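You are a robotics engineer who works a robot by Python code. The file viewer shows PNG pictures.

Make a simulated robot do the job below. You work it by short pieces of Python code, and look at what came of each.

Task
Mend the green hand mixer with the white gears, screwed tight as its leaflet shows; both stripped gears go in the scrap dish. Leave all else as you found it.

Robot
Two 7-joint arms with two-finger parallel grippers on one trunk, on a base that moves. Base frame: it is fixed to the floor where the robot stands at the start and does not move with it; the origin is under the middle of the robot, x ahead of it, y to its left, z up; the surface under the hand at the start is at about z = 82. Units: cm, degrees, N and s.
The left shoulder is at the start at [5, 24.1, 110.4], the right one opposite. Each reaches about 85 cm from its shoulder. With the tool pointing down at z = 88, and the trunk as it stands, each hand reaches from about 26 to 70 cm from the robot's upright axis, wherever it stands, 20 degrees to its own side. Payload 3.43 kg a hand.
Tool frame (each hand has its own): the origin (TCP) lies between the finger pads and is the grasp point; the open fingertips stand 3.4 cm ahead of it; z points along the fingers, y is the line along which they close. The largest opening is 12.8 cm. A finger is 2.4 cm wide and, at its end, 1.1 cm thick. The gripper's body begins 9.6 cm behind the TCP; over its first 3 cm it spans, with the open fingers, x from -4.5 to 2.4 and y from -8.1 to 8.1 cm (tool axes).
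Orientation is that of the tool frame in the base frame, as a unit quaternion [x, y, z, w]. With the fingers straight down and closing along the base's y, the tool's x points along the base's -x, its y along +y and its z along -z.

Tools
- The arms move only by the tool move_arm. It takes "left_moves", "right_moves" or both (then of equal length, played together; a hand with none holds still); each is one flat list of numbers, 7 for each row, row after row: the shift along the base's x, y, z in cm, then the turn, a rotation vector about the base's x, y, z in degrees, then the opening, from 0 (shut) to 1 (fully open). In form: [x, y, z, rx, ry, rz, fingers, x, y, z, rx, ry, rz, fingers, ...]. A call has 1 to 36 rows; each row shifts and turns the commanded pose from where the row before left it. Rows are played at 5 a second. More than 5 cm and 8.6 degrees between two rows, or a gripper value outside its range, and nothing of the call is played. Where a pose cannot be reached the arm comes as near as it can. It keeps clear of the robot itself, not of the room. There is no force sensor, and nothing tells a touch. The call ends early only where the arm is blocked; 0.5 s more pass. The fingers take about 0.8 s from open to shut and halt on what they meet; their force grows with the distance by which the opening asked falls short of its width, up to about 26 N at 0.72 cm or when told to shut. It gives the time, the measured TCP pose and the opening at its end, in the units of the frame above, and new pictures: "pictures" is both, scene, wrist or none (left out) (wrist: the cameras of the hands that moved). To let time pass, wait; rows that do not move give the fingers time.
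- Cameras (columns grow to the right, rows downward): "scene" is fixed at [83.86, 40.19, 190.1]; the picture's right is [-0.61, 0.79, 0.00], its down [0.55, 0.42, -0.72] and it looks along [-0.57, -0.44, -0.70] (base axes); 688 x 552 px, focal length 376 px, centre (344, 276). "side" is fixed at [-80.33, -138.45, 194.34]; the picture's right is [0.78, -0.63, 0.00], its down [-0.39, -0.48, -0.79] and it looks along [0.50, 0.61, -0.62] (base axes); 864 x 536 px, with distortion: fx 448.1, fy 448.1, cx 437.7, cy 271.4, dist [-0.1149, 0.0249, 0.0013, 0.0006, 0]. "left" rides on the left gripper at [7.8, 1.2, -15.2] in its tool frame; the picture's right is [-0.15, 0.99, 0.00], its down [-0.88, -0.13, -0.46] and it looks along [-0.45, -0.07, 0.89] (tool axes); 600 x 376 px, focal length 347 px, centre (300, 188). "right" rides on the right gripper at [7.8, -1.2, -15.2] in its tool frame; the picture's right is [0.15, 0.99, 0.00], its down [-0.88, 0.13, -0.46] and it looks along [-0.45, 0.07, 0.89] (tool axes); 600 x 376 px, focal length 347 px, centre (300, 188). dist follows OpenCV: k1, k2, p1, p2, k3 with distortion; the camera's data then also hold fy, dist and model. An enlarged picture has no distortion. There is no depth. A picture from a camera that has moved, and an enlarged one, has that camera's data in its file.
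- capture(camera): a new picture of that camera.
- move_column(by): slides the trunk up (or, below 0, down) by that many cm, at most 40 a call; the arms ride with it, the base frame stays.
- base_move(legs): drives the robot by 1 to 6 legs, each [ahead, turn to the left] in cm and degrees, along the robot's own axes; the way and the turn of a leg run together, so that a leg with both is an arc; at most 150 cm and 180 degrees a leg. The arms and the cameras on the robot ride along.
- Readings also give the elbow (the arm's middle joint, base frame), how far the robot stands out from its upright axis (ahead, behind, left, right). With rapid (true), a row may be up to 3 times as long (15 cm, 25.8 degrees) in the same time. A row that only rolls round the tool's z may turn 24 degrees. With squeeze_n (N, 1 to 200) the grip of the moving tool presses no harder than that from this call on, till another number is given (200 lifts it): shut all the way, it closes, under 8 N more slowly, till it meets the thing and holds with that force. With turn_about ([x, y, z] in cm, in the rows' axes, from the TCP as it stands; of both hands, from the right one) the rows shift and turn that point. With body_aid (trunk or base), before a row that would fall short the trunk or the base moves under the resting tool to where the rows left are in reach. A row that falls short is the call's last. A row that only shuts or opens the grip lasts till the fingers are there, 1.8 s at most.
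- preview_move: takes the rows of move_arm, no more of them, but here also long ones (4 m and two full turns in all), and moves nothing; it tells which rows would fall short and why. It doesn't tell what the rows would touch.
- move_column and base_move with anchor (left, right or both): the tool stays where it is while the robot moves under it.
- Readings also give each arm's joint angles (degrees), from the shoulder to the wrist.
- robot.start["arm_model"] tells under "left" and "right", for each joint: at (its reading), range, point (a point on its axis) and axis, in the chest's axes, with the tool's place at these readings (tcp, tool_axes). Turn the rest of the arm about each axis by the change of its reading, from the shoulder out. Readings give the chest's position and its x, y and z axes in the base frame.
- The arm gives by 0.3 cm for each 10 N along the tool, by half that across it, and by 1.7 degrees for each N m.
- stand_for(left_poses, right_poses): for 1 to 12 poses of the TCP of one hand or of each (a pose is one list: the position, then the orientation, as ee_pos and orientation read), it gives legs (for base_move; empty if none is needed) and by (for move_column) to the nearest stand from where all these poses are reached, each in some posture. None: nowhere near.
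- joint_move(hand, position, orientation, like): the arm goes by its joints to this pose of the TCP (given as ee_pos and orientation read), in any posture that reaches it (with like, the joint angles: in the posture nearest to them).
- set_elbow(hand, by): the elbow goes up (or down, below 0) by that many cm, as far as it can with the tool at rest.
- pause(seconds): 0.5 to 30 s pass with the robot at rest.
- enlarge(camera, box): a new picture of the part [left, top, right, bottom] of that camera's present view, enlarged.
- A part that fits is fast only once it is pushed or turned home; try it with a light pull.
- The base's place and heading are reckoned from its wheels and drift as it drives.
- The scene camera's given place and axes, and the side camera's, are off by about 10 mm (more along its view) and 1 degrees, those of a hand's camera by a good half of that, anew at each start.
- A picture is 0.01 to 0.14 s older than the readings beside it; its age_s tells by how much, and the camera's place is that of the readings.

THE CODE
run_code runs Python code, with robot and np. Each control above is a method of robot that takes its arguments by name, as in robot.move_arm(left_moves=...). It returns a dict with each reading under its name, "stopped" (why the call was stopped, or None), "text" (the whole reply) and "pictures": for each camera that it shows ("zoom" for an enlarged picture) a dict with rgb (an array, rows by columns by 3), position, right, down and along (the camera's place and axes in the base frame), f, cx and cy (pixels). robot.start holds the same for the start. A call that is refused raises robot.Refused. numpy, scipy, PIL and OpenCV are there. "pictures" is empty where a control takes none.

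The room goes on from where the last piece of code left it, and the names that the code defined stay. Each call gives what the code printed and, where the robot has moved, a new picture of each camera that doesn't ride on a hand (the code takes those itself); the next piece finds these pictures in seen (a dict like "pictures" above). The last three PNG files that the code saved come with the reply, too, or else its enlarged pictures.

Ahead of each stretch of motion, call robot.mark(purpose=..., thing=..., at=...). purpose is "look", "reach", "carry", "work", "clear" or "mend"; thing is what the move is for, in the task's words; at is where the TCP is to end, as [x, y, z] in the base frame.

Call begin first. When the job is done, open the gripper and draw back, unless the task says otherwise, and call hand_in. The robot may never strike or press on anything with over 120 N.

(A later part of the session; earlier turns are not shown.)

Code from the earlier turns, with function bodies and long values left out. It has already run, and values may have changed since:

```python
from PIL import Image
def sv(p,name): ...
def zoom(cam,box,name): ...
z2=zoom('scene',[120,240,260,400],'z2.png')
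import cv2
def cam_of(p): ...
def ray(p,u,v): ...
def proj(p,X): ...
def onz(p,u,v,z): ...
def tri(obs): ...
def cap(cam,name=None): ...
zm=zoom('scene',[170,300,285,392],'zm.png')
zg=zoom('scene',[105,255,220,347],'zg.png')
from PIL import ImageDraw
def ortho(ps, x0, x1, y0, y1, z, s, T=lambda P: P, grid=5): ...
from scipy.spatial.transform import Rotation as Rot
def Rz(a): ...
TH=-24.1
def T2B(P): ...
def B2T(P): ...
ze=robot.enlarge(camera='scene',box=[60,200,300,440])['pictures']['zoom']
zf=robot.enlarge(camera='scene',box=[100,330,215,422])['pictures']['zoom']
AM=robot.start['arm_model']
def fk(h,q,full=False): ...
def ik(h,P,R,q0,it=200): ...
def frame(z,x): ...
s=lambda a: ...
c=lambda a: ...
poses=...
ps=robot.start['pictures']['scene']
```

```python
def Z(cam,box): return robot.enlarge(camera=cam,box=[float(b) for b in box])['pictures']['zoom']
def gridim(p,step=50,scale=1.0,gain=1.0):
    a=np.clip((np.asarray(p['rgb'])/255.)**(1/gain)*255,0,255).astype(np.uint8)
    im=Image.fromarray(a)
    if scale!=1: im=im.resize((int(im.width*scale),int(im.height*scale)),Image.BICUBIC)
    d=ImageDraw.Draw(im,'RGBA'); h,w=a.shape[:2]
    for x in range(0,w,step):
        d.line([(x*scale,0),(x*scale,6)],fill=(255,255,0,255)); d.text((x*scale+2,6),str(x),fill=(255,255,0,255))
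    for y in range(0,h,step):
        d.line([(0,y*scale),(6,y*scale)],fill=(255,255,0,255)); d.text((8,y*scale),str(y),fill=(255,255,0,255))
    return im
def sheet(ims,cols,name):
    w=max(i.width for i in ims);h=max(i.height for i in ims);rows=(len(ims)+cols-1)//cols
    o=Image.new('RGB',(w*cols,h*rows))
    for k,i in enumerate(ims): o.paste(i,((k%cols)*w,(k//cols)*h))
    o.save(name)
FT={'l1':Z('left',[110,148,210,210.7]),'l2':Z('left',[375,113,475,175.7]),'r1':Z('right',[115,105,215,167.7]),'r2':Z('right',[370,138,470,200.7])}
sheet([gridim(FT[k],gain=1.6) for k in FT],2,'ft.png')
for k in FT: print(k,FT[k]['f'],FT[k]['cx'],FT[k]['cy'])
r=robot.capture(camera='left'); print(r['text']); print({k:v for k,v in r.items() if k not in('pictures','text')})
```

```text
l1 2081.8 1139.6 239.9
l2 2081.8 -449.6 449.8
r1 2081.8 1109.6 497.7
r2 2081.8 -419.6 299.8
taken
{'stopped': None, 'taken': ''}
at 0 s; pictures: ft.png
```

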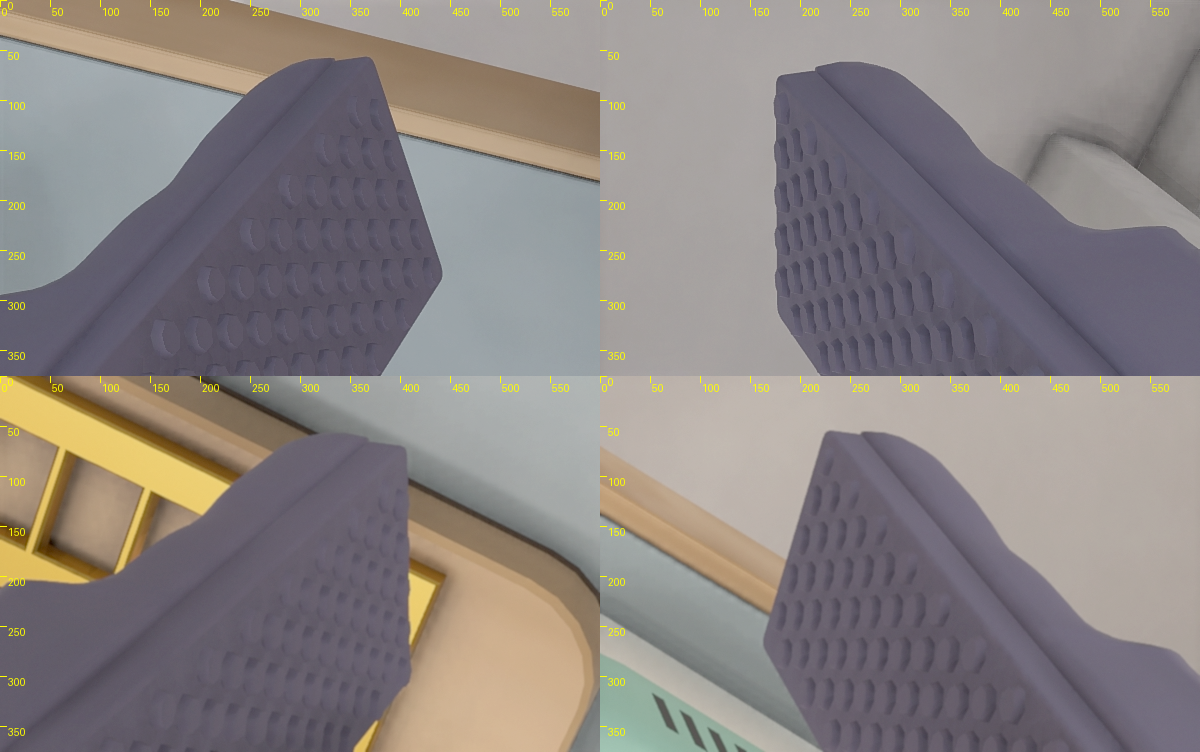

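```python
from scipy.optimize import least_squares
st0=robot.start
def pose_of(r,h): return np.array(r[h+'_ee_pos'],float), Rot.from_quat(r[h+'_orientation']).as_matrix()
def camRT(p): return np.array(p['position'],float), np.stack([p['right'],p['down'],p['along']],1).astype(float)
NOM={}
for h,p in (('left',FT['l1']),('right',FT['r1'])):
    P,R=pose_of(st0,h); cp,cR=camRT(p)
    NOM[h]=(R.T@(cp-P),R.T@cR); print(h,NOM[h][0],'\n',np.round(NOM[h][1].T,4).tolist())
print(st0['left_orientation'],st0['left_ee_pos'],st0['left_joint angles'])
obsF={'left':[('l1',372,56,1,-1),('l1',444,275,-1,-1),('l2',176,75,1,1),('l2',176,315,-1,1)],
      'right':[('r1',406,71,1,-1),('r1',411,306,-1,-1),('r2',226,55,1,1),('r2',162,267,-1,1)]}
for h in obsF:
    t,Rc=NOM[h]
    for k,u,v,sx,sy in obsF[h]:
        p=FT[k]; d=Rc@np.array([(u-p['cx'])/p['f'],(v-p['cy'])/p['f'],1]); X=t+d*(sy*6.4-t[1])/d[1]; X2=t+d*(3.4-t[2])/d[2]
        print(h,k,X,X2)
    def res(x):
        Rn=Rc@Rot.from_rotvec(np.radians(x[3:6])).as_matrix(); o=[]
        for k,u,v,sx,sy in obsF[h]:
            p=FT[k]; X=Rn.T@(np.array([sx*x[6],sy*6.4,3.4])-t-x[:3]); o+=[(p['cx']+p['f']*X[0]/X[2]-u)/1.5,(p['cy']+p['f']*X[1]/X[2]-v)/1.5]
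        return np.r_[o,x[:3]/0.4,x[3:6]/0.5,(x[6]-1.2)/0.05]
    so=least_squares(res,np.r_[np.zeros(6),1.2]); print(so.x,so.fun[:8], np.sqrt(np.diag(np.linalg.inv(so.jac.T@so.jac))))
```

```text
left [  7.65   1.01 -15.16] 
 [[-0.1426, 0.9898, -0.0007], [-0.8808, -0.1272, -0.4563], [-0.4517, -0.0645, 0.8899]]
right [  7.82  -1.27 -15.22] 
 [[0.1478, 0.989, 0.0008], [-0.8805, 0.1319, -0.4553], [-0.4504, 0.0666, 0.8903]]
[0.001, 1.0, 0.0, 0.0] [43.97, -0.41, 106.95] [109.2, 7.6, -78.4, 76.6, -73.9, 107.5, -106.5]
left l1 [ 1.95 -6.4   1.34] [ 1.24 -7.33  3.4 ]
left l1 [-0.16 -6.4   1.31] [-1.16 -7.34  3.4 ]
left l2 [0.58 6.4  5.3 ] [1.23 5.9  3.4 ]
left l2 [-2.12  6.4   5.37] [-1.18  5.88  3.4 ]
[-0.27  0.53  0.58  0.03  0.36 -0.04  1.17] [-0.32 -0.45  0.45  0.36 -0.31  0.43  0.27 -0.36] [0.13 0.15 0.06 0.41 0.39 0.08 0.01]
right r1 [ 2.25 -6.4   1.9 ] [ 1.76 -6.85  3.4 ]
right r1 [ 0.07 -6.4   2.01] [-0.55 -6.81  3.4 ]
right r2 [1.37 6.4  5.02] [1.88 5.79 3.4 ]
right r2 [-1.07  6.4   4.98] [-0.38  5.8   3.4 ]
[-0.45  0.38 -0.19 -0.46  0.19  0.61  1.16] [ 0.53  0.57 -0.52 -0.61  0.23 -0.66 -0.25  0.75] [0.14 0.15 0.06 0.42 0.39 0.08 0.01]
at 0 s; pictures: none, as the robot has not moved
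```

```python
def drive_end(legs):
    x=y=0;th=0
    for a,t in legs:
        t_=np.radians(t); ch=a if abs(t)<1e-6 else a*2*np.sin(t_/2)/t_
        x+=ch*np.cos(th+t_/2);y+=ch*np.sin(th+t_/2);th+=t_
    return np.array([x,y,np.degrees(th)])
goal=T2B([27,-13,0])
so=least_squares(lambda v:drive_end([[v[0],-72],[v[1],72+TH]])[:2]-goal[:2],[10,20])
legs=[[float(so.x[0]),-72.],[float(so.x[1]),72+TH]]
print(goal,legs,drive_end(legs))
robot.mark(purpose='reach',thing='green hand mixer',at=T2B([71,-13,113]).tolist())
r=robot.move_column(by=6); print(r['text'])
r=robot.base_move(legs=legs); print(r['text']); last=r
```

```text
[ 19.34 -22.89   0.  ] [[-4.712502191924532, -72.0], [35.28240880183443, 47.9]] [ 19.34 -22.89 -24.1 ]
time_s: 1.3
left_ee_pos: [44.01, -0.63, 112.86]
left_orientation: [0.0, 1.0, 0.0, 0.0]
left_finger_gap: 12.82
left_joint angles: [109.1, 7.6, -78.4, 76.7, -74.0, 107.5, -106.4]
left_elbow: [34.04, 26.5, 126.78]
right_ee_pos: [33.12, -51.39, 112.53]
right_orientation: [0.0, 1.0, 0.0, 0.0]
right_finger_gap: 12.79
right_joint angles: [11.9, 105.4, 10.3, 95.8, 108.4, -110.0, 8.9]
right_elbow: [5.33, -53.8, 125.26]
trunk travel left (down, up): [-33.5, 6.6]
robot x, y, heading: [-0.08, 0.05, 0.0]
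stands out: [48.6, 28.0, 32.7, 59.8]
chest position: [-0.03, 0.04, 116.44]
chest axes: [[1.0, 0.0, -0.0002], [0.0, 1.0, 0.0001], [0.0002, -0.0001, 1.0]]
time_s: 7.3
left_ee_pos: [57.83, -44.08, 112.91]
left_orientation: [0.222, 0.975, 0.001, 0.0]
left_finger_gap: 12.82
left_joint angles: [109.1, 7.6, -78.3, 76.7, -74.1, 107.6, -106.4]
left_elbow: [60.18, -15.77, 126.92]
right_ee_pos: [25.72, -85.21, 112.59]
right_orientation: [0.224, 0.975, 0.001, 0.001]
right_finger_gap: 12.79
right_joint angles: [11.6, 105.7, 10.5, 95.7, 108.7, -109.9, 8.8]
right_elbow: [-0.71, -75.19, 125.26]
trunk travel left (down, up): [-33.5, 6.6]
robot x, y, heading: [18.1, -24.67, -25.9]
stands out: [48.6, 28.0, 32.7, 59.8]
chest position: [18.2, -24.54, 116.34]
chest axes: [[0.9004, -0.435, -0.0003], [0.435, 0.9004, 0.0], [0.0003, -0.0001, 1.0]]
at 7 s; pictures: scene, side
```

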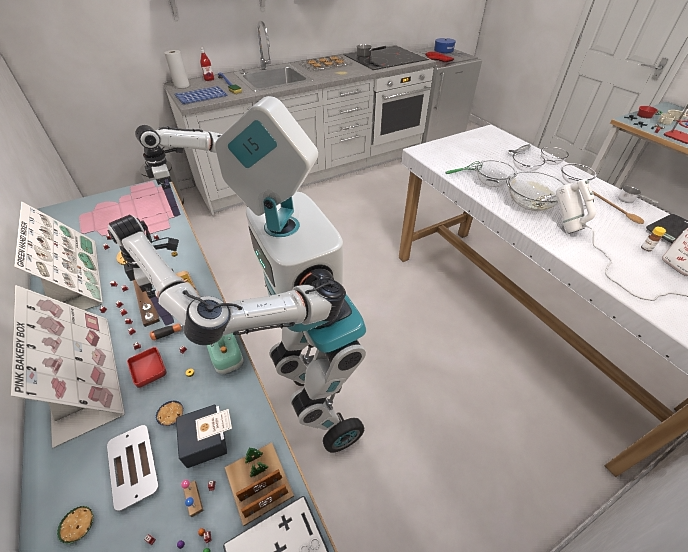

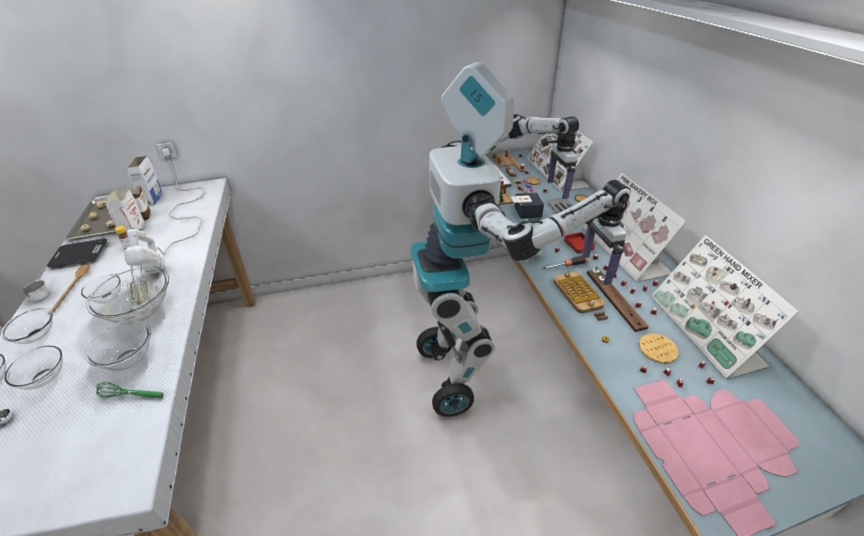

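```python
pl=cap('left','pl.png'); pr=cap('right','pr.png')
for h,p in (('left',pl),('right',pr)):
    P,R=pose_of(last,h); cp,cR=camRT(p)
    print(h,R.T@(cp-P),np.round((R.T@cR).T,4).tolist(), p['position'],p['right'])
    q=last[h+'_joint angles']; Pk,Rk=fk(h,q); C=np.array(last['chest axes']); 
    print(' fk',np.array(last['chest position'])+C@Pk,np.array(last['chest position'])+C.T@Pk,P,B2T(P))
r=robot.preview_move(left_moves=[0,0,0,0,0,0,1]); print(r['text'])
```

```text
left [  7.82   1.26 -15.05] [[-0.1463, 0.9893, 0.0027], [-0.8803, -0.129, -0.4565], [-0.4512, -0.0692, 0.8897]] [ 51.32 -39.59 127.97] [ 0.56  0.83 -0.  ]
 fk [ 58.07  -5.77 112.87] [ 57.68 -44.1  112.84] [ 57.83 -44.08 112.91] [ 70.79 -16.62 112.91]
right [  7.8   -1.27 -15.22] [[0.1475, 0.9891, 0.0018], [-0.8815, 0.1323, -0.4534], [-0.4486, 0.0652, 0.8913]] [ 18.11 -82.97 127.8 ] [0.3  0.95 0.  ]
 fk [ 70.38 -56.41 112.55] [ 25.67 -85.23 112.53] [ 25.72 -85.21 112.59] [ 58.27 -67.28 112.59]
every row is in reach
at 7 s; pictures: scene, side, pl.png, pr.png
```

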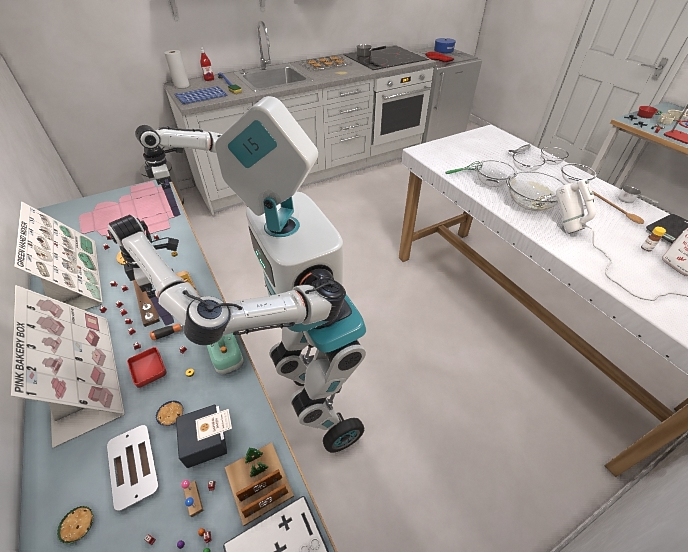

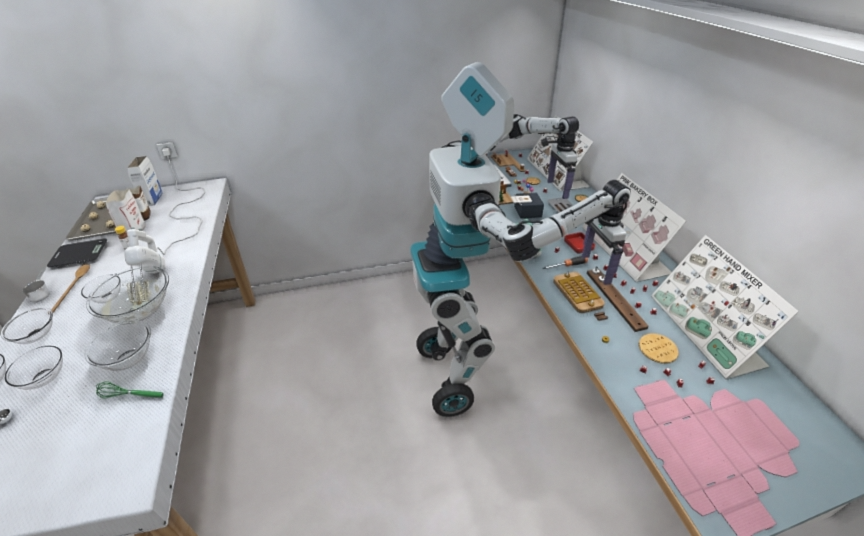

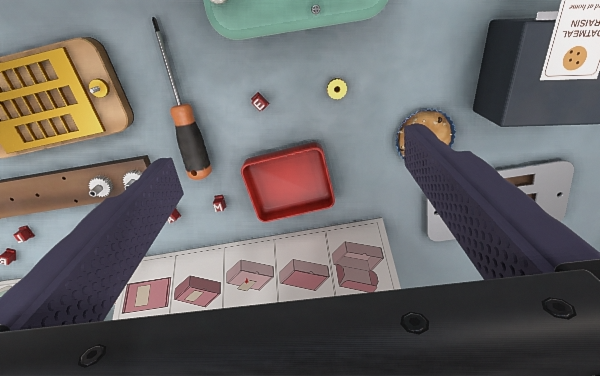

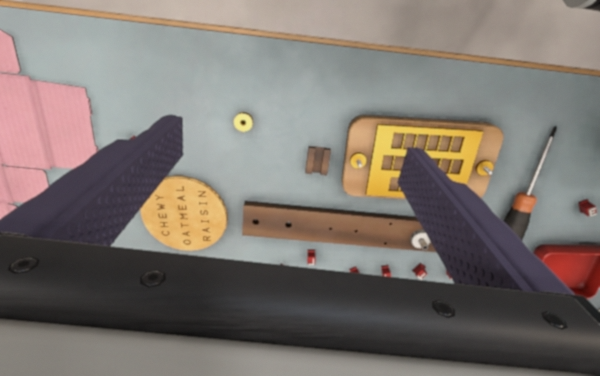

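```python
from scipy.interpolate import PchipInterpolator
RT=Rz(TH)
def readT(r,h):
    P,R=pose_of(r,h); return B2T(P),RT.T@R
# nominal mounts
def nomR(sg):
    al=np.array([-0.4510,-sg*0.0662,0.8901]); rt=np.array([-sg*0.146,0.9893,0.0]); return frame(al,rt)
NM={'left':(np.array([7.8,1.2,-15.2]),nomR(1)),'right':(np.array([7.8,-1.2,-15.2]),nomR(-1))}
def rv(v): return Rot.from_rotvec(np.radians(v)).as_matrix()
def vr(R): return np.degrees(Rot.from_matrix(R).as_rotvec())
def HEof(h,x): return NM[h][0]+x[:3], NM[h][1]@rv(x[3:6])
def finger_res(h,x,w):
    t,Rn=HEof(h,x); o=[]
    for k,u,v,sx,sy in obsF[h]:
        p=FT[k]; X=Rn.T@(np.array([sx*w,sy*6.4,3.4])-t); o+=[(p['cx']+p['f']*X[0]/X[2]-u)/2,(p['cy']+p['f']*X[1]/X[2]-v)/2]
    return np.array(o)
HEx={}
for h in ('left','right'):
    so=least_squares(lambda x:np.r_[finger_res(h,x,x[6]),x[:3]/0.4,x[3:6]/0.5,(x[6]-1.2)/0.05],np.r_[np.zeros(6),1.2]); HEx[h]=so.x[:6]; print(h,so.x)
SCx={'scene':np.zeros(6),'side':np.zeros(6)}
SC0={}
for k in SCx:
    cp,cR=camRT(robot.start['pictures'][k]); SC0[k]=(B2T(cp),RT.T@frame(cR[:,2],cR[:,0]))
def meanpose(ps):
    P=np.mean([p[0] for p in ps],0); R=Rot.from_matrix(np.array([p[1] for p in ps])).mean().as_matrix(); return P,R
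def fkT(r,h):
    Pk,Rk=fk(h,r[h+'_joint angles']); C=np.array(r['chest axes']).T
    return B2T(np.array(r['chest position'])+C@Pk),RT.T@frame((C@Rk)[:,2],(C@Rk)[:,0])
def campose2tcp(p,h):
    cp,cR=camRT(p); cR=frame(cR[:,2],cR[:,0]); R=cR@NM[h][1].T; return B2T(cp-R@NM[h][0]),RT.T@R
STOP=[0]; VP={}   # stop id -> hand pose estimate
def tag(p,cam):
    p=dict(p); p['cam']=cam; p['stop']=STOP[0]
    if cam in NM and (cam,STOP[0]) not in VP:
        VP[(cam,STOP[0])]=meanpose([campose2tcp(p,cam),readT(last,cam)])
    return p
def CT(p,HE=None,SC=None,dp=None,tool=False):
    cam=p['cam']
    if cam in NM:
        t,Rc=HEof(cam,(HE or HEx)[cam])
        if not tool:
            P,R=VP[(cam,p['stop'])]
            if dp is not None: P=P+dp[:3]; R=rv(dp[3:])@R
            t,Rc=P+R@t,R@Rc
    else:
        x=(SC or SCx)[cam]; t,Rc=SC0[cam][0]+x[:3],SC0[cam][1]@rv(x[3:])
    return dict(position=t,right=Rc[:,0],down=Rc[:,1],along=Rc[:,2],f=p['f'],cx=p['cx'],cy=p['cy'],rgb=p.get('rgb'))
def full(cam): return tag(robot.capture(camera=cam)['pictures'][cam],cam)
SZ={'left':(600,376),'right':(600,376),'scene':(688,552),'side':(864,536)}
_base={}
def look(cam,X,zoom=6,tool=False):
    key=(cam,STOP[0])
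    if key not in _base: _base[key]=full(cam)
    b=_base[key]; uv=proj(CT(b,tool=tool),X); W,H=SZ[cam]
    if cam=='side':
        xn=(uv-[b['cx'],b['cy']])/b['f']; r2=xn@xn; uv=xn*(1-0.1149*r2+0.0249*r2*r2)*b['f']+[b['cx'],b['cy']]
    w,h=W/zoom,H/zoom; x0=np.clip(uv[0]-w/2,0,W-w); y0=np.clip(uv[1]-h/2,0,H-h)
    return tag(Z(cam,[x0,y0,x0+w,y0+h]),cam)
def circ(C,r,n=60,R=None):
    a=np.linspace(0,2*np.pi,n); d=np.stack([np.cos(a),np.sin(a),0*a],1)*r
    return np.array(C,float)+(d if R is None else d@R.T)
def show(p,lines=(),pts=(),scale=1.0,gain=1.0,tool=False,crop=None):
    im=gridim(p,scale=scale,gain=gain); d=ImageDraw.Draw(im,'RGBA'); cm=CT(p,tool=tool)
    for L in lines:
        uv=proj(cm,np.array(L,float))*scale; d.line([tuple(x) for x in uv],fill=(255,0,255,200),width=1)
    for X in pts:
        u,v=proj(cm,X)*scale; d.line([(u-5,v),(u+5,v)],fill=(255,0,0,255)); d.line([(u,v-5),(u,v+5)],fill=(255,0,0,255))
    return im
CMD={}; GR={'left':1.,'right':1.}
for h,p in (('left',pl),('right',pr)):
    ps_=[readT(last,h),campose2tcp(p,h),fkT(last,h)]
    for P,R in ps_: print(h,P,vr(R@frame([0,0,-1],[-1,0,0]).T))
    P,R=meanpose(ps_[:2]); CMD[h]=(P,R)
A={}
A['l_nut']=look('left',[73,-13,83]); A['l_scr']=look('left',[63.9,-12.5,89]); A['l_gear']=look('left',[81,-45,86])
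A['r_hold']=look('right',[81,-63,84],4); A['l_tip']=look('left',[63,-31,82.5]); A['r_tip']=look('right',[63,-31,82.5])
sheet([show(A[k]) for k in A],2,'a.png')
```

```text
left [-0.41  0.39  0.63 -0.04  0.35 -0.2   1.17]
right [-0.43  0.33 -0.22 -0.4   0.16  0.49  1.16]
left [ 70.79 -16.62 112.91] [ 0.11  0.02 -1.55]
left [ 70.77 -16.62 112.77] [-0.07  0.01 -1.58]
left [ 70.66 -16.71 112.84] [ 0.01 -0.02 -1.61]
right [ 58.27 -67.28 112.59] [ 0.14 -0.09 -1.78]
right [ 58.23 -67.37 112.59] [ 0.03  0.06 -1.68]
right [ 58.23 -67.32 112.53] [ 0.07 -0.04 -1.61]
at 7 s; pictures: a.png
```

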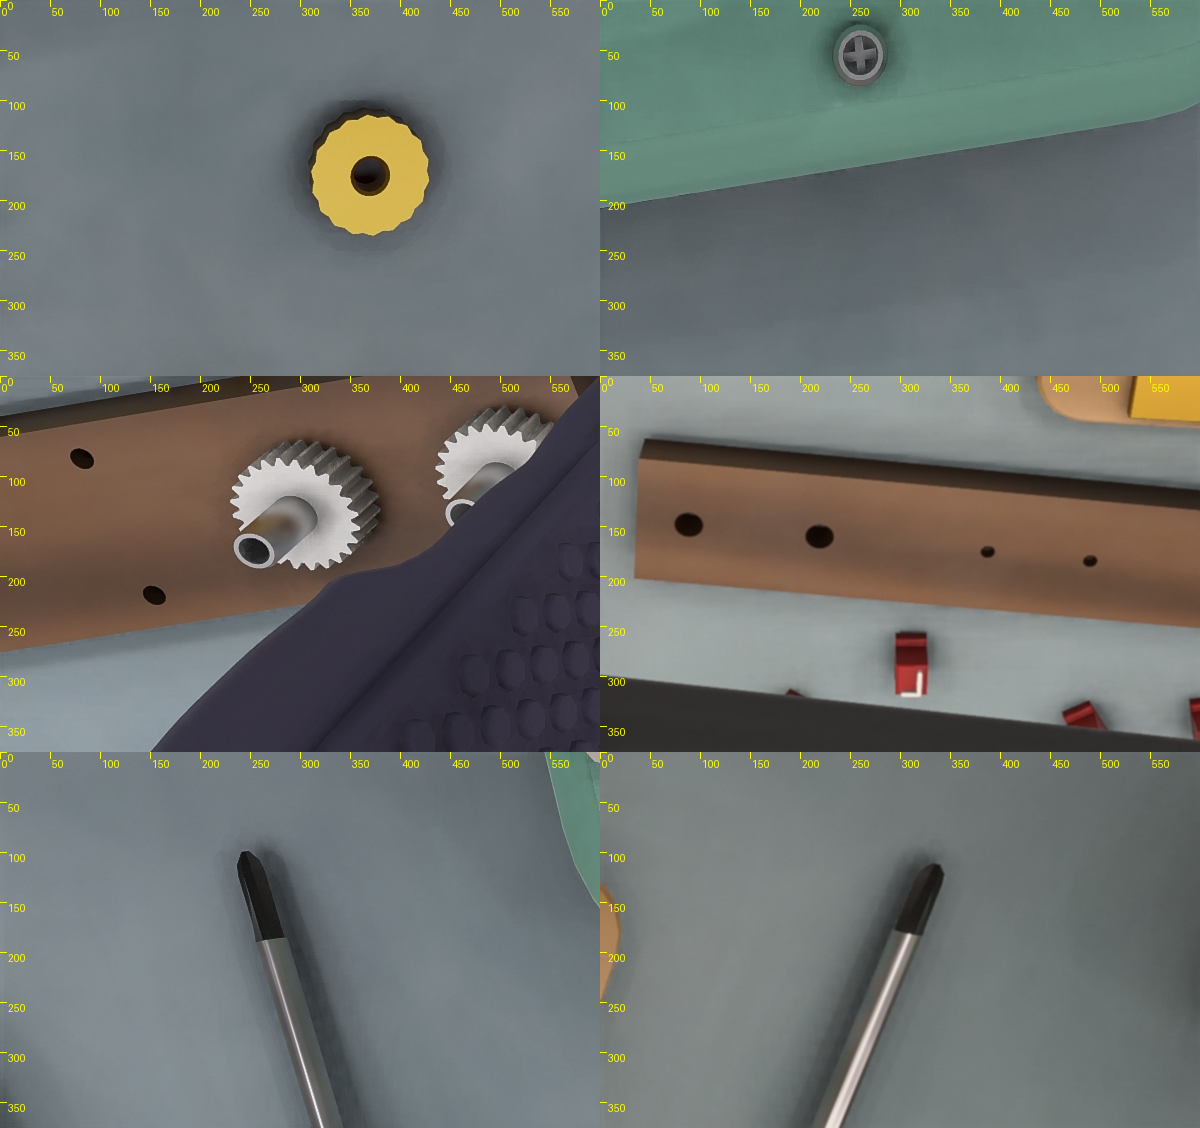

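```python
for p in (zm,zg,z2,zf): p['cam']='scene'; p['stop']=-1
OBS=[]
def ob(name,p,u,v,sg=2.0): OBS.append((name,p,u,v,sg))
ob('nut1',A['l_nut'],370,175);ob('nut1',zm,118,432)
ob('scrF',A['l_scr'],260,55);ob('scrF',zm,251.5,269)
ob('hA',A['l_gear'],82,82.5);ob('hA',zg,273,258)
ob('hB',A['l_gear'],154,219.5);ob('hB',zg,211.5,280)
ob('g2',A['l_gear'],254,174.5);ob('g2',zg,238,291)
ob('H1',A['r_hold'],89,148.5);ob('H1',zg,194,75.5)
ob('H2',A['r_hold'],219.5,160.5);ob('H2',zg,205.5,120)
ob('s1',A['r_hold'],387.5,176);ob('s1',zg,220,180)
ob('s2',A['r_hold'],490,185);ob('s2',zg,229.5,218.5)
ob('tip',A['l_tip'],245,99,3);ob('tip',A['r_tip'],338,112,3);ob('tip',zm,238,102,3)
def triT(obs): return tri([(CT(p),u,v) for p,u,v in obs])
LM={}; DP={}
def BA(verbose=True,sp=0.05,sr=0.08):
    names=sorted({o[0] for o in OBS if sum(q[0]==o[0] for q in OBS)>=2}); O=[o for o in OBS if o[0] in names]
    keys=sorted({(o[1]['cam'],o[1]['stop']) for o in O if o[1]['cam'] in NM})
    X0=np.array([triT([(o[1],o[2],o[3]) for o in O if o[0]==n])[0] for n in names])
    x0=np.r_[HEx['left'],HEx['right'],SCx['scene'],1.165,np.zeros(6*len(keys)),X0.ravel()]
    def un(x): return {'left':x[:6],'right':x[6:12]},{'scene':x[12:18]},x[18],dict(zip(keys,x[19:19+6*len(keys)].reshape(-1,6))),dict(zip(names,x[19+6*len(keys):].reshape(-1,3)))
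    def res(x):
        HE,SC,w,dp,L=un(x); o=[]
        for n,p,u,v,sg in O:
            o+=list((proj(CT(p,HE,SC,dp.get((p['cam'],p['stop']))),L[n])-[u,v])/sg)
        for h in HE: o+=list(finger_res(h,HE[h],w))+list(HE[h][:3]/0.5)+list(HE[h][3:]/0.5)
        o+=list(SC['scene'][:3]/2)+list(SC['scene'][3:]/1.2)+[(w-1.18)/0.05]
        for k in keys: o+=list(dp[k][:3]/sp)+list(dp[k][3:]/sr)
        hs=[L[n][2] for n in ('hA','hB','H1','H2','s1','s2') if n in L]; o+=list((np.array(hs)-np.mean(hs))/0.02)
        return np.array(o)
    so=least_squares(res,x0,loss='soft_l1',f_scale=2); HE,SC,w,dp,L=un(so.x)
    HEx.update(HE);SCx.update(SC);LM.update(L);DP.update(dp)
    if verbose:
        sd=np.sqrt(np.diag(np.linalg.pinv(so.jac.T@so.jac)))
        print('cost',so.cost,'n',len(so.fun)-len(so.x)); print(HE,SC,w); print('sd',sd[:18])
        for n in names: print(n,L[n],end='; ')
        print(); 
        for i,o in enumerate(O):
            e=so.fun[2*i:2*i+2]*o[4]
            if np.abs(e).max()>3: print('  big',o[0],o[1]['cam'],o[1]['stop'],e)
        print({k:v for k,v in dp.items()})
BA()
# ---- motion helpers
def plan(h,wps,v=3.6,w=7.0,nmin=2):
    # wps: list of (P,R,grip[,v]) in table frame; None keeps
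    P,R=CMD[h]; g=GR[h]; Ps=[P];Rs=[R];Gs=[g];ts=[0.]
    for wp in wps:
        P1=Ps[-1] if wp[0] is None else np.array(wp[0],float); R1=Rs[-1] if len(wp)<2 or wp[1] is None else wp[1]; g1=Gs[-1] if len(wp)<3 or wp[2] is None else wp[2]
        vv=wp[3] if len(wp)>3 else v
        ts.append(ts[-1]+max(np.linalg.norm(P1-Ps[-1])/vv,np.linalg.norm(vr(R1@Rs[-1].T))/w,abs(g1-Gs[-1])*3,1.0)); Ps.append(P1);Rs.append(R1);Gs.append(g1)
    return dict(h=h,ts=np.array(ts),Ps=np.array(Ps),Rs=Rs,Gs=np.array(Gs),nmin=nmin)
def sample(pl_,n=None):
    ts=pl_['ts']; Tt=ts[-1]; k=len(ts)
    ang=np.r_[0,np.cumsum([np.linalg.norm(vr(pl_['Rs'][i+1]@pl_['Rs'][i].T))+1e-6 for i in range(k-1)])]
    fP=PchipInterpolator(ts,pl_['Ps']); fA=PchipInterpolator(ts,ang)
    n0=n or max(pl_['nmin'],int(np.ceil(Tt)))
    while True:
        u=np.arange(n0+1)/n0; e=min(0.25,2.0/n0)
        vv=np.minimum(1,np.minimum((u[:-1]+0.5/n0)/e,(1-u[:-1]-0.5/n0)/e)); t=np.r_[0,np.cumsum(vv)]/vv.sum()*Tt; t[-1]=Tt
        out=[]
        for ti in t:
            a=float(fA(ti)); i=int(np.clip(np.searchsorted(ang,a)-1,0,k-2)); f=(a-ang[i])/(ang[i+1]-ang[i])
            out.append((fP(ti),rv(vr(pl_['Rs'][i+1]@pl_['Rs'][i].T)*f)@pl_['Rs'][i],float(np.interp(ti,ts,pl_['Gs']))))
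        if all(np.linalg.norm(b[0]-a[0])<4.9 and np.linalg.norm(vr(b[1]@a[1].T))<8.5 for a,b in zip(out,out[1:])): return out[1:]
        n0+=1
def torows(h,seq):
    P,R=CMD[h]; rows=[]
    for P1,R1,g in seq:
        rows+=list(RT@(P1-P))+list(RT@vr(R1@R.T))+[float(np.clip(g,0,1))]; P,R=P1,R1
    return [float(x) for x in rows]
LOG=[]
def play(seqs,preview=False,quiet=False,**kw):
    global last
    n=max(len(s_) for s_ in seqs.values())
    seqs={h:list(s_)+[s_[-1]]*(n-len(s_)) for h,s_ in seqs.items()}
    if preview:
        print(n,'rows:',robot.preview_move(**{h+'_moves':torows(h,s_[:36]) for h,s_ in seqs.items()})['text']); return
    for i in range(0,n,36):
        r=robot.move_arm(**{h+'_moves':torows(h,s_[i:i+36]) for h,s_ in seqs.items()},pictures='none',**kw)
        for h,s_ in seqs.items():
            e=s_[i:i+36][-1]; CMD[h]=(np.array(e[0]),e[1]); GR[h]=e[2]
        last=r; STOP[0]+=1
        if r['stopped']: print('STOPPED',r['stopped']); print(r['text']); break
    for h in seqs:
        P,R=readT(r,h); LOG.append((h,STOP[0],CMD[h],(P,R),fkT(r,h)))
        if not quiet: print(h,'n',n,'t',r['time_s'],'pos',P,'err',P-CMD[h][0],vr(R@CMD[h][1].T),'gap',r[h+'_finger_gap'],'q',np.round(r[h+'_joint angles']).astype(int).tolist())
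    ex=[l for l in r['text'].split('\n') if not any(l.startswith(k) for k in ('time_s','left_','right_','trunk travel','robot x','stands out','chest'))]
    if ex: print(ex)
    return r
def go(L=None,R=None,preview=False,v=3.6,w=7.0,nmin=2,**kw):
    seqs={}
    if L: seqs['left']=sample(plan('left',L,v,w,nmin))
    if R: seqs['right']=sample(plan('right',R,v,w,nmin))
    return play(seqs,preview,**kw)
def down(yaw): # yaw: direction of the tool's x (camera side) in table frame
    return frame([0,0,-1],[c(yaw),s(yaw),0])
def mark(p,t,X): robot.mark(purpose=p,thing=t,at=[float(x) for x in T2B(X)])
def G(cm): return cm/12.8
RV=frame([0,-c(35),-s(35)],[0,0,1])
go(L=[([61,4,97],RV,1)],R=[([61,-27,106],down(-90),G(6))],preview=True)
```

```text
cost 5.111163515828461 n 34
{'left': array([-0.44,  0.44,  0.63,  0.05,  0.21, -0.21]), 'right': array([-0.43,  0.41, -0.22, -0.36, -0.04,  0.46])} {'scene': array([ 0.62, -1.38, -0.03, -0.28,  0.38,  0.57])} 1.1646570988943301
sd [0.11 0.14 0.06 0.35 0.36 0.09 0.11 0.14 0.05 0.35 0.35 0.1  1.12 1.03 1.39 0.49 0.41 0.49]
H1 [ 80.4  -71.27  83.51]; H2 [ 80.4  -66.27  83.51]; g2 [ 80.32 -45.72  86.32]; hA [ 78.51 -50.72  83.51]; hB [ 82.21 -50.73  83.51]; nut1 [ 72.98 -11.54  82.74]; s1 [ 80.41 -59.78  83.51]; s2 [ 80.4  -55.77  83.51]; scrF [ 63.62 -13.16  89.3 ]; tip [ 61.25 -31.57  82.43]; 
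{('left', 0): array([-0.,  0.,  0.,  0.,  0., -0.]), ('right', 0): array([ 0.  , -0.  , -0.  , -0.01, -0.  ,  0.  ])}
15 rows: every row is in reach
at 7 s; pictures: scene, side
```

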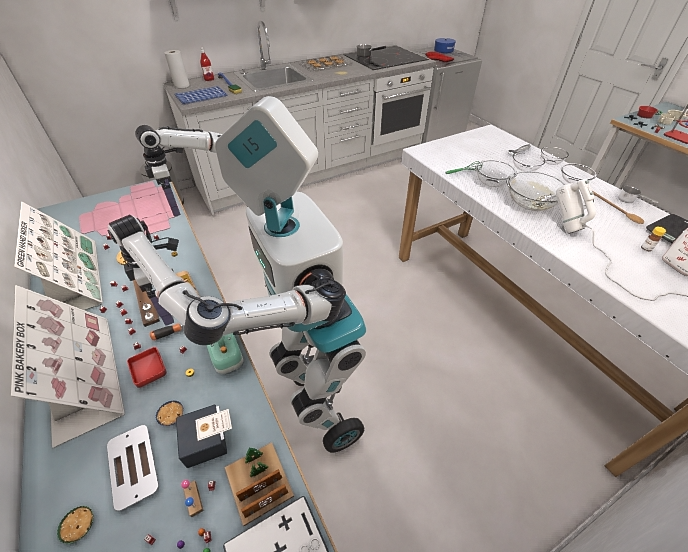

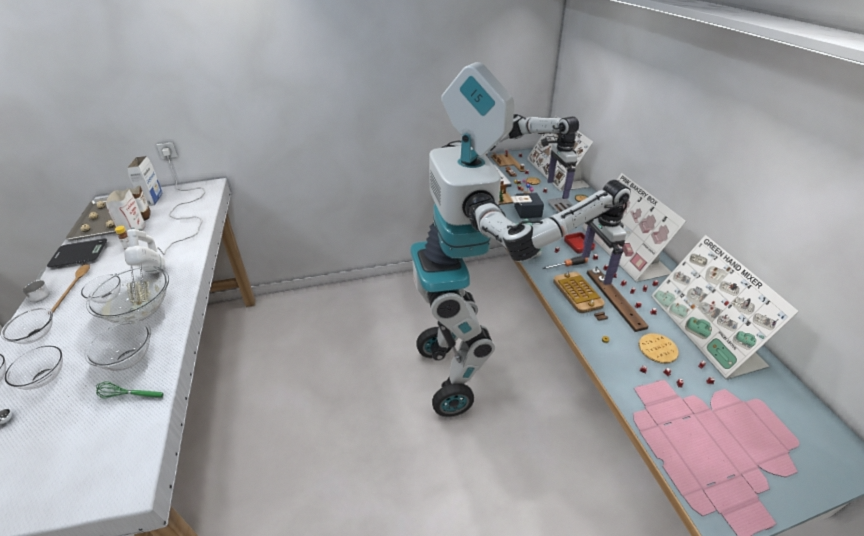

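```python
mark('reach','green hand mixer and its white knob',[60.6,-22,92])
go(L=[([60.6,3,95],RV,1)],R=[([60.6,-26,104],down(-90),G(7))])
pL=full('left'); pR=full('right')
B={}
B['l1']=look('left',[60.6,-11,88],2.2); B['r1']=look('right',[60.6,-16,89],2.2)
sheet([show(pL),show(pR),show(B['l1']),show(B['r1'])],2,'a.png')
```

```text
left n 15 t 10.7 pos [60.69  2.85 95.14] err [ 0.09 -0.15  0.14] [ 0.16 -0.47  0.15] gap 12.82 q [71, 87, -86, 124, -46, 50, -75]
right n 15 t 10.7 pos [ 60.49 -26.13 103.94] err [-0.11 -0.13 -0.06] [-0.22 -0.13 -0.24] gap 7.1 q [-58, 147, 78, 120, 116, -83, -10]
["left joints allow a turn about the tool's z of: [90.0, -240.0]", "right joints allow a turn about the tool's z of: [180.0, -160.0]"]
at 11 s; pictures: scene, side, a.png
```

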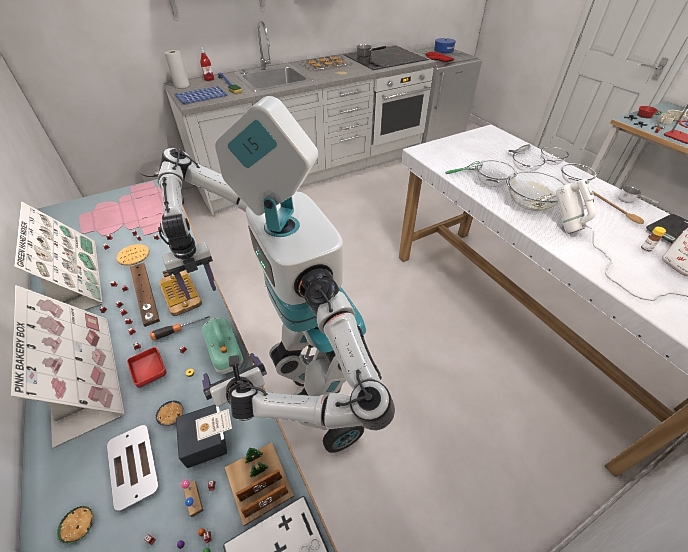

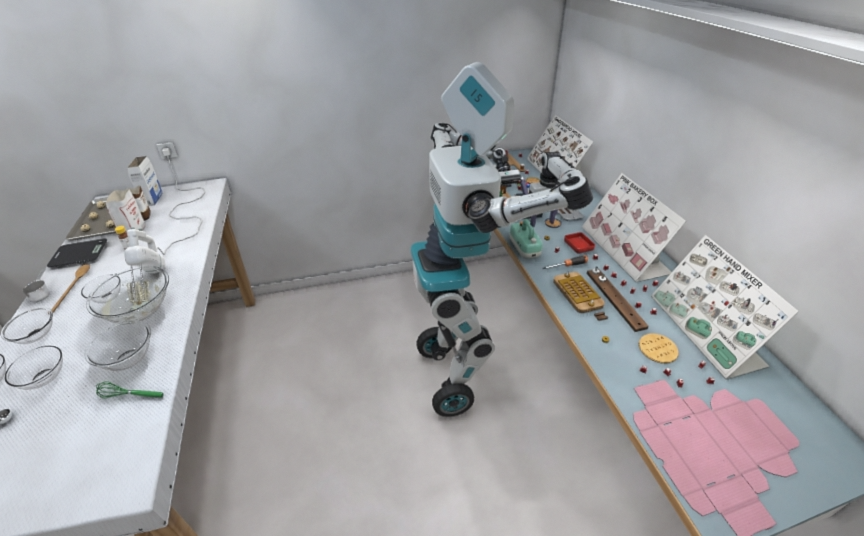

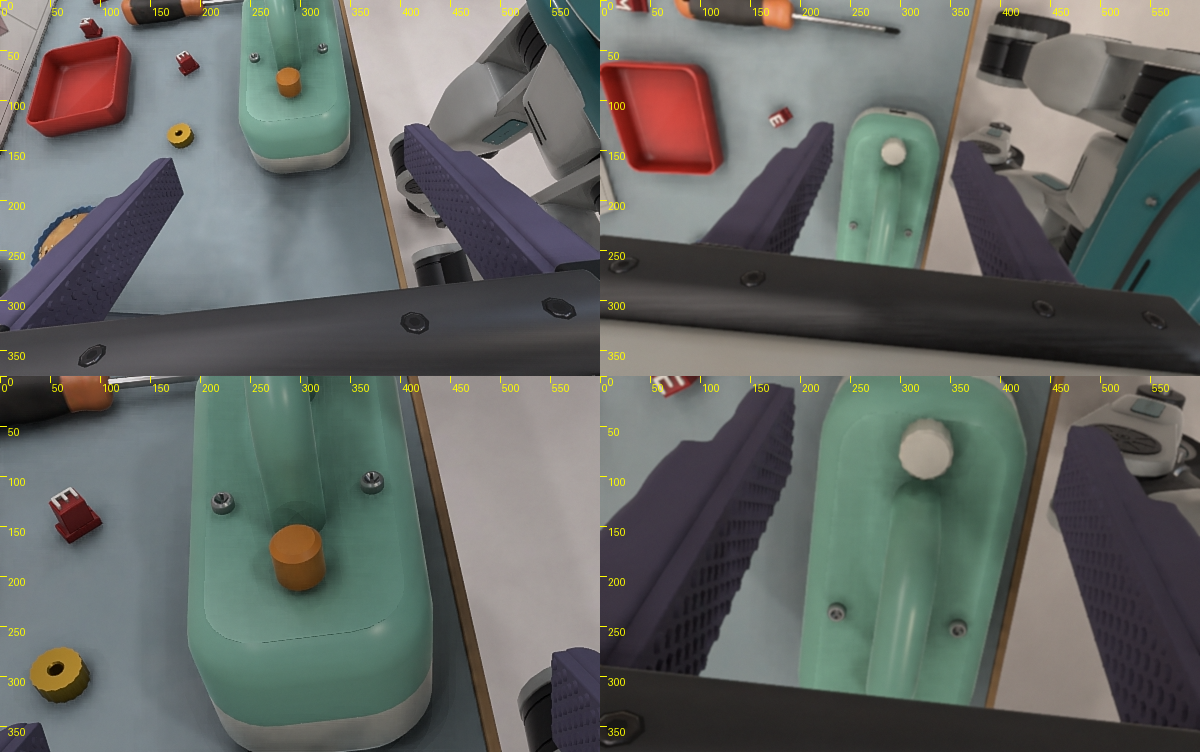

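```python
B['l2']=look('left',[60.6,-11.5,89.5],5); B['r2']=look('right',[60.6,-13.2,89.3],6); B['r3']=look('right',[60.6,-22,90],6); B['lnut']=look('left',LM['nut1'],6)
B['rtip']=look('right',LM['tip'],6); B['s']=look('scene',[60.6,-14,88],6)
sheet([show(B[k]) for k in ('l2','r2','r3','lnut','rtip')]+[show(B['s']).crop((44,90,644,466))],2,'a.png')
def chestT():
    C=np.array(last['chest axes']).T; return B2T(last['chest position']),RT.T@C
def ikT(h,P,R,q0):
    cp,cR=chestT(); return ik(h,cR.T@(np.array(P)-cp),cR.T@R,q0)
def fkq(h,q):
    cp,cR=chestT(); P,R,pts,_=fk(h,q,True); return cp+cR@P,cR@R,cp+pts@cR.T
q0=np.array(last['right_joint angles'])
for tgt in ([60.6,-22,102],[60.6,-40,104]):
    q1,e,m=ikT('right',tgt,down(-90),[100,25,-96,110,90,-85,-10]); print(q1,e,m)
    print([fkq('right',q0+(q1-q0)*f)[0].round(0).tolist() for f in np.linspace(0,1,9)])
```

```text
[111.04  26.13 -93.65 116.42 109.46 -86.82  -2.54] 2.0730980014767395e-14 27.580423931740327
[[60.0, -26.0, 104.0], [65.0, -39.0, 108.0], [64.0, -49.0, 109.0], [63.0, -52.0, 107.0], [63.0, -48.0, 104.0], [65.0, -39.0, 103.0], [64.0, -30.0, 104.0], [61.0, -23.0, 104.0], [61.0, -22.0, 102.0]]
[114.91  60.59 -94.88 124.94 109.71 -96.78 -26.67] 1.6873185193174248e-14 18.219845250504264
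[[60.0, -26.0, 104.0], [64.0, -39.0, 107.0], [63.0, -49.0, 110.0], [60.0, -54.0, 109.0], [59.0, -55.0, 107.0], [59.0, -51.0, 104.0], [60.0, -45.0, 103.0], [60.0, -41.0, 103.0], [61.0, -40.0, 104.0]]
at 11 s; pictures: a.png
```

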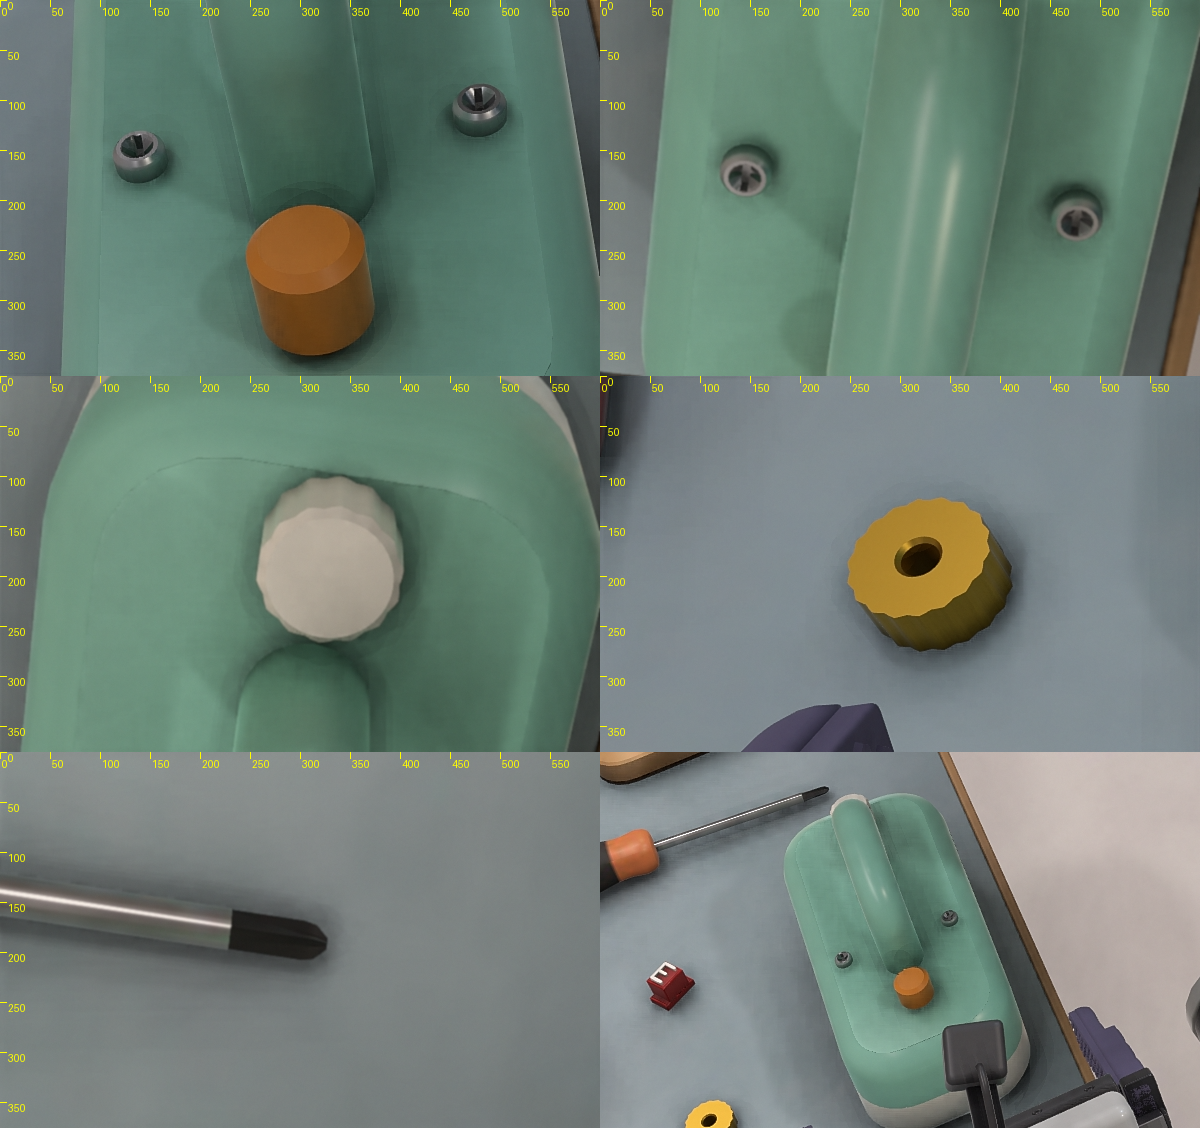

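```python
ob('scrF',B['l2'],138,145);ob('scrF',B['r2'],145,177)
ob('scrN',B['l2'],478,97);ob('scrN',B['r2'],476,222);ob('scrN',zm,357.5,227)
ob('btn',B['l2'],303,240);ob('btn',zm,320,291)
ob('nut1',B['lnut'],318,180.5);ob('tip',B['rtip'],327,191,3)
BA()
print('knob',onz(CT(B['r3']),325,197,90.6),onz(CT(B['r3']),325,197,90.2))
def jmove(h,P,R,like):
    global last
    r=robot.joint_move(hand=h,position=[float(x) for x in T2B(P)],orientation=[float(x) for x in Rot.from_matrix(RT@R).as_quat()],like=[float(x) for x in like])
    last=r; STOP[0]+=1; CMD[h]=(np.array(P,float),R); P1,R1=readT(r,h)
    print(r['stopped'],r['time_s'],P1,P1-P,vr(R1@R.T),r[h+'_joint angles']); return r
mark('reach','white knob',[60.6,-22,93])
try:
    jmove('right',[60.5,-22,100],down(-90),[105,26,-94,116,105,-86,-2])
except robot.Refused as e: print('refused',e)
```

```text
cost 10.186256460873869 n 46
{'left': array([-0.61,  0.47,  0.57,  0.54,  0.05, -0.29]), 'right': array([-0.56,  0.46, -0.28,  0.05, -0.11,  0.42])} {'scene': array([ 0.39, -1.86, -0.17, -0.32,  0.41,  0.52])} 1.1618474758252402
sd [0.06 0.07 0.04 0.2  0.18 0.08 0.06 0.09 0.04 0.19 0.21 0.08 0.9  0.55 1.06 0.41 0.32 0.36]
H1 [ 80.1  -71.28  83.49]; H2 [ 80.09 -66.3   83.49]; btn [60.53 -8.86 90.98]; g2 [ 79.99 -45.68  86.44]; hA [ 78.21 -50.81  83.49]; hB [ 81.91 -50.8   83.49]; nut1 [ 72.66 -11.63  82.93]; s1 [ 80.09 -59.83  83.49]; s2 [ 80.08 -55.84  83.49]; scrF [ 63.35 -13.25  89.44]; scrN [ 57.58 -13.13  89.45]; tip [ 60.94 -31.7   82.45]; 
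{('left', 0): array([-0.05, -0.03,  0.01, -0.02,  0.04,  0.01]), ('left', 1): array([ 0.02,  0.01, -0.02,  0.02,  0.01,  0.01]), ('right', 0): array([-0.02,  0.01,  0.  ,  0.01,  0.02,  0.04]), ('right', 1): array([ 0.05,  0.01,  0.01,  0.01, -0.04, -0.  ])}
knob [ 60.25 -22.22  90.6 ] [ 60.24 -22.07  90.2 ]
refused it found no way there; nothing moved
at 11 s; pictures: scene, side
```

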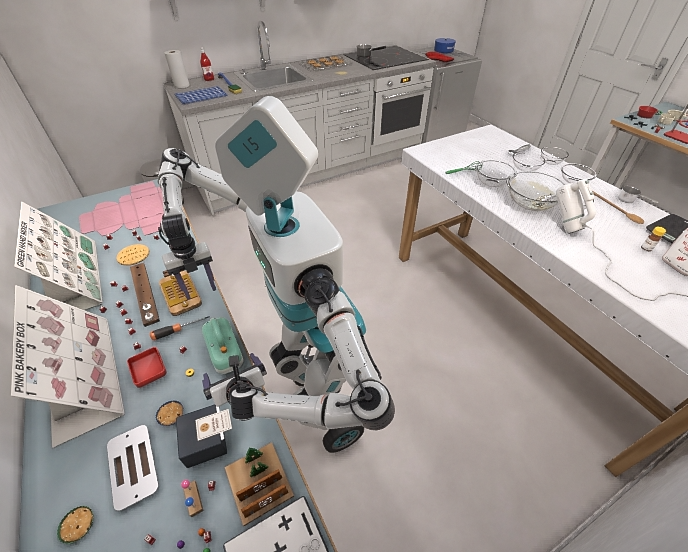

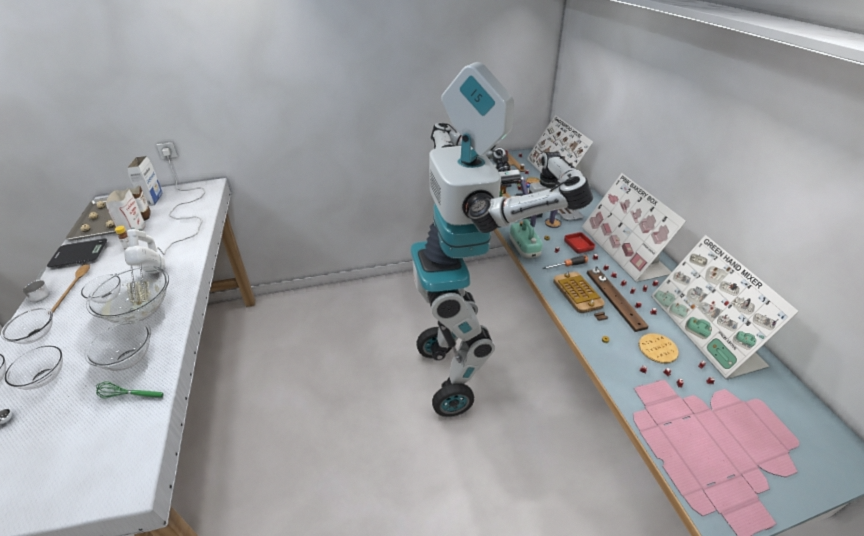

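```python
for y in (-33,-37,-41,-46):
    q1,e,m=ikT('right',[60.5,y,103],down(-90),[100,45,-94,120,105,-90,-20])
    try:
        jmove('right',[60.5,y,103],down(-90),q1); print('ok',y); break
    except robot.Refused as e: print(y,'refused',e)
```

```text
None 16.6 [ 60.55 -32.89 102.89] [ 0.05  0.11 -0.11] [0.06 0.1  0.11] [109.5, 47.9, -90.8, 124.6, 108.7, -93.7, -14.6]
ok -33
at 17 s; pictures: scene, side
```

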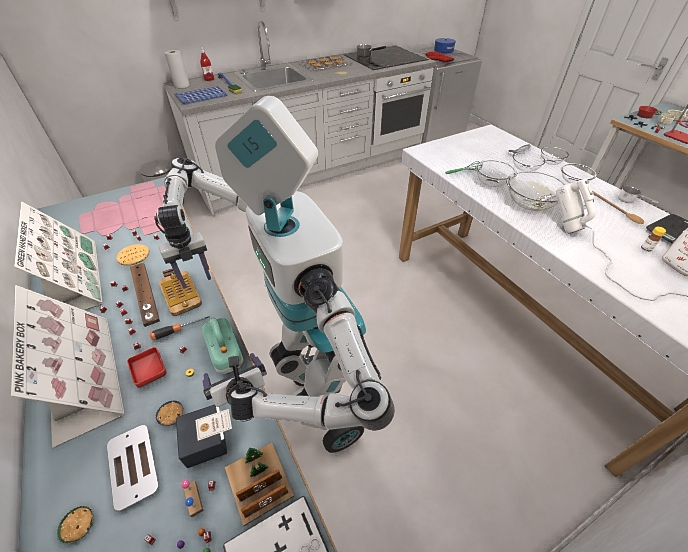

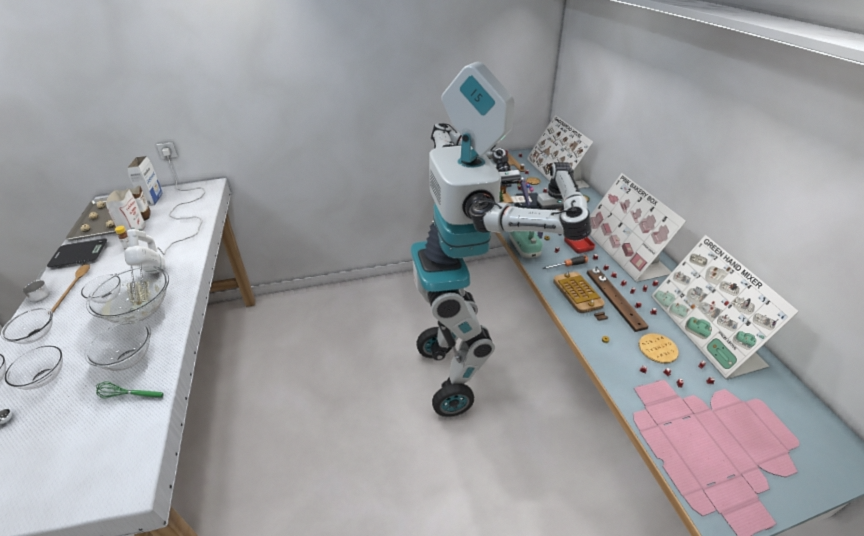

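```python
C={}
C['r']=look('right',[60.3,-22,88],3); C['rtip']=look('right',LM['tip'],6)
MC=np.array([60.45,-14.4,0]); MY=-1.2
def M2T(p): return MC+np.array(p,float)@Rz(MY).T
def rrect(z,L=19,W=9,r=3,y0=0):
    o=[]
    for (sx,sy,a0) in ((1,1,0),(-1,1,90),(-1,-1,180),(1,-1,270)):
        for a in np.linspace(a0,a0+90,10): o.append([sx*(W/2-r)+r*c(a),y0+sy*(L/2-r)+r*s(a),z])
    return M2T(o+o[:1])
C['l']=look('left',[60.5,-7,85],3)
ls=[rrect(85.2),rrect(88.9,16.6,6.6,1.8)]
C['side']=look('side',[60.5,-20,86],6)
sheet([show(C['r'],ls+[circ([60.25,-22.2,90.6],1.1)]),show(C['l'],ls+[circ([60.53,-8.86,90.98],.7)]),show(C['rtip']),show(B['s'],ls).crop((44,120,644,496))],2,'a.png')
```

```text
at 17 s; pictures: a.png
```

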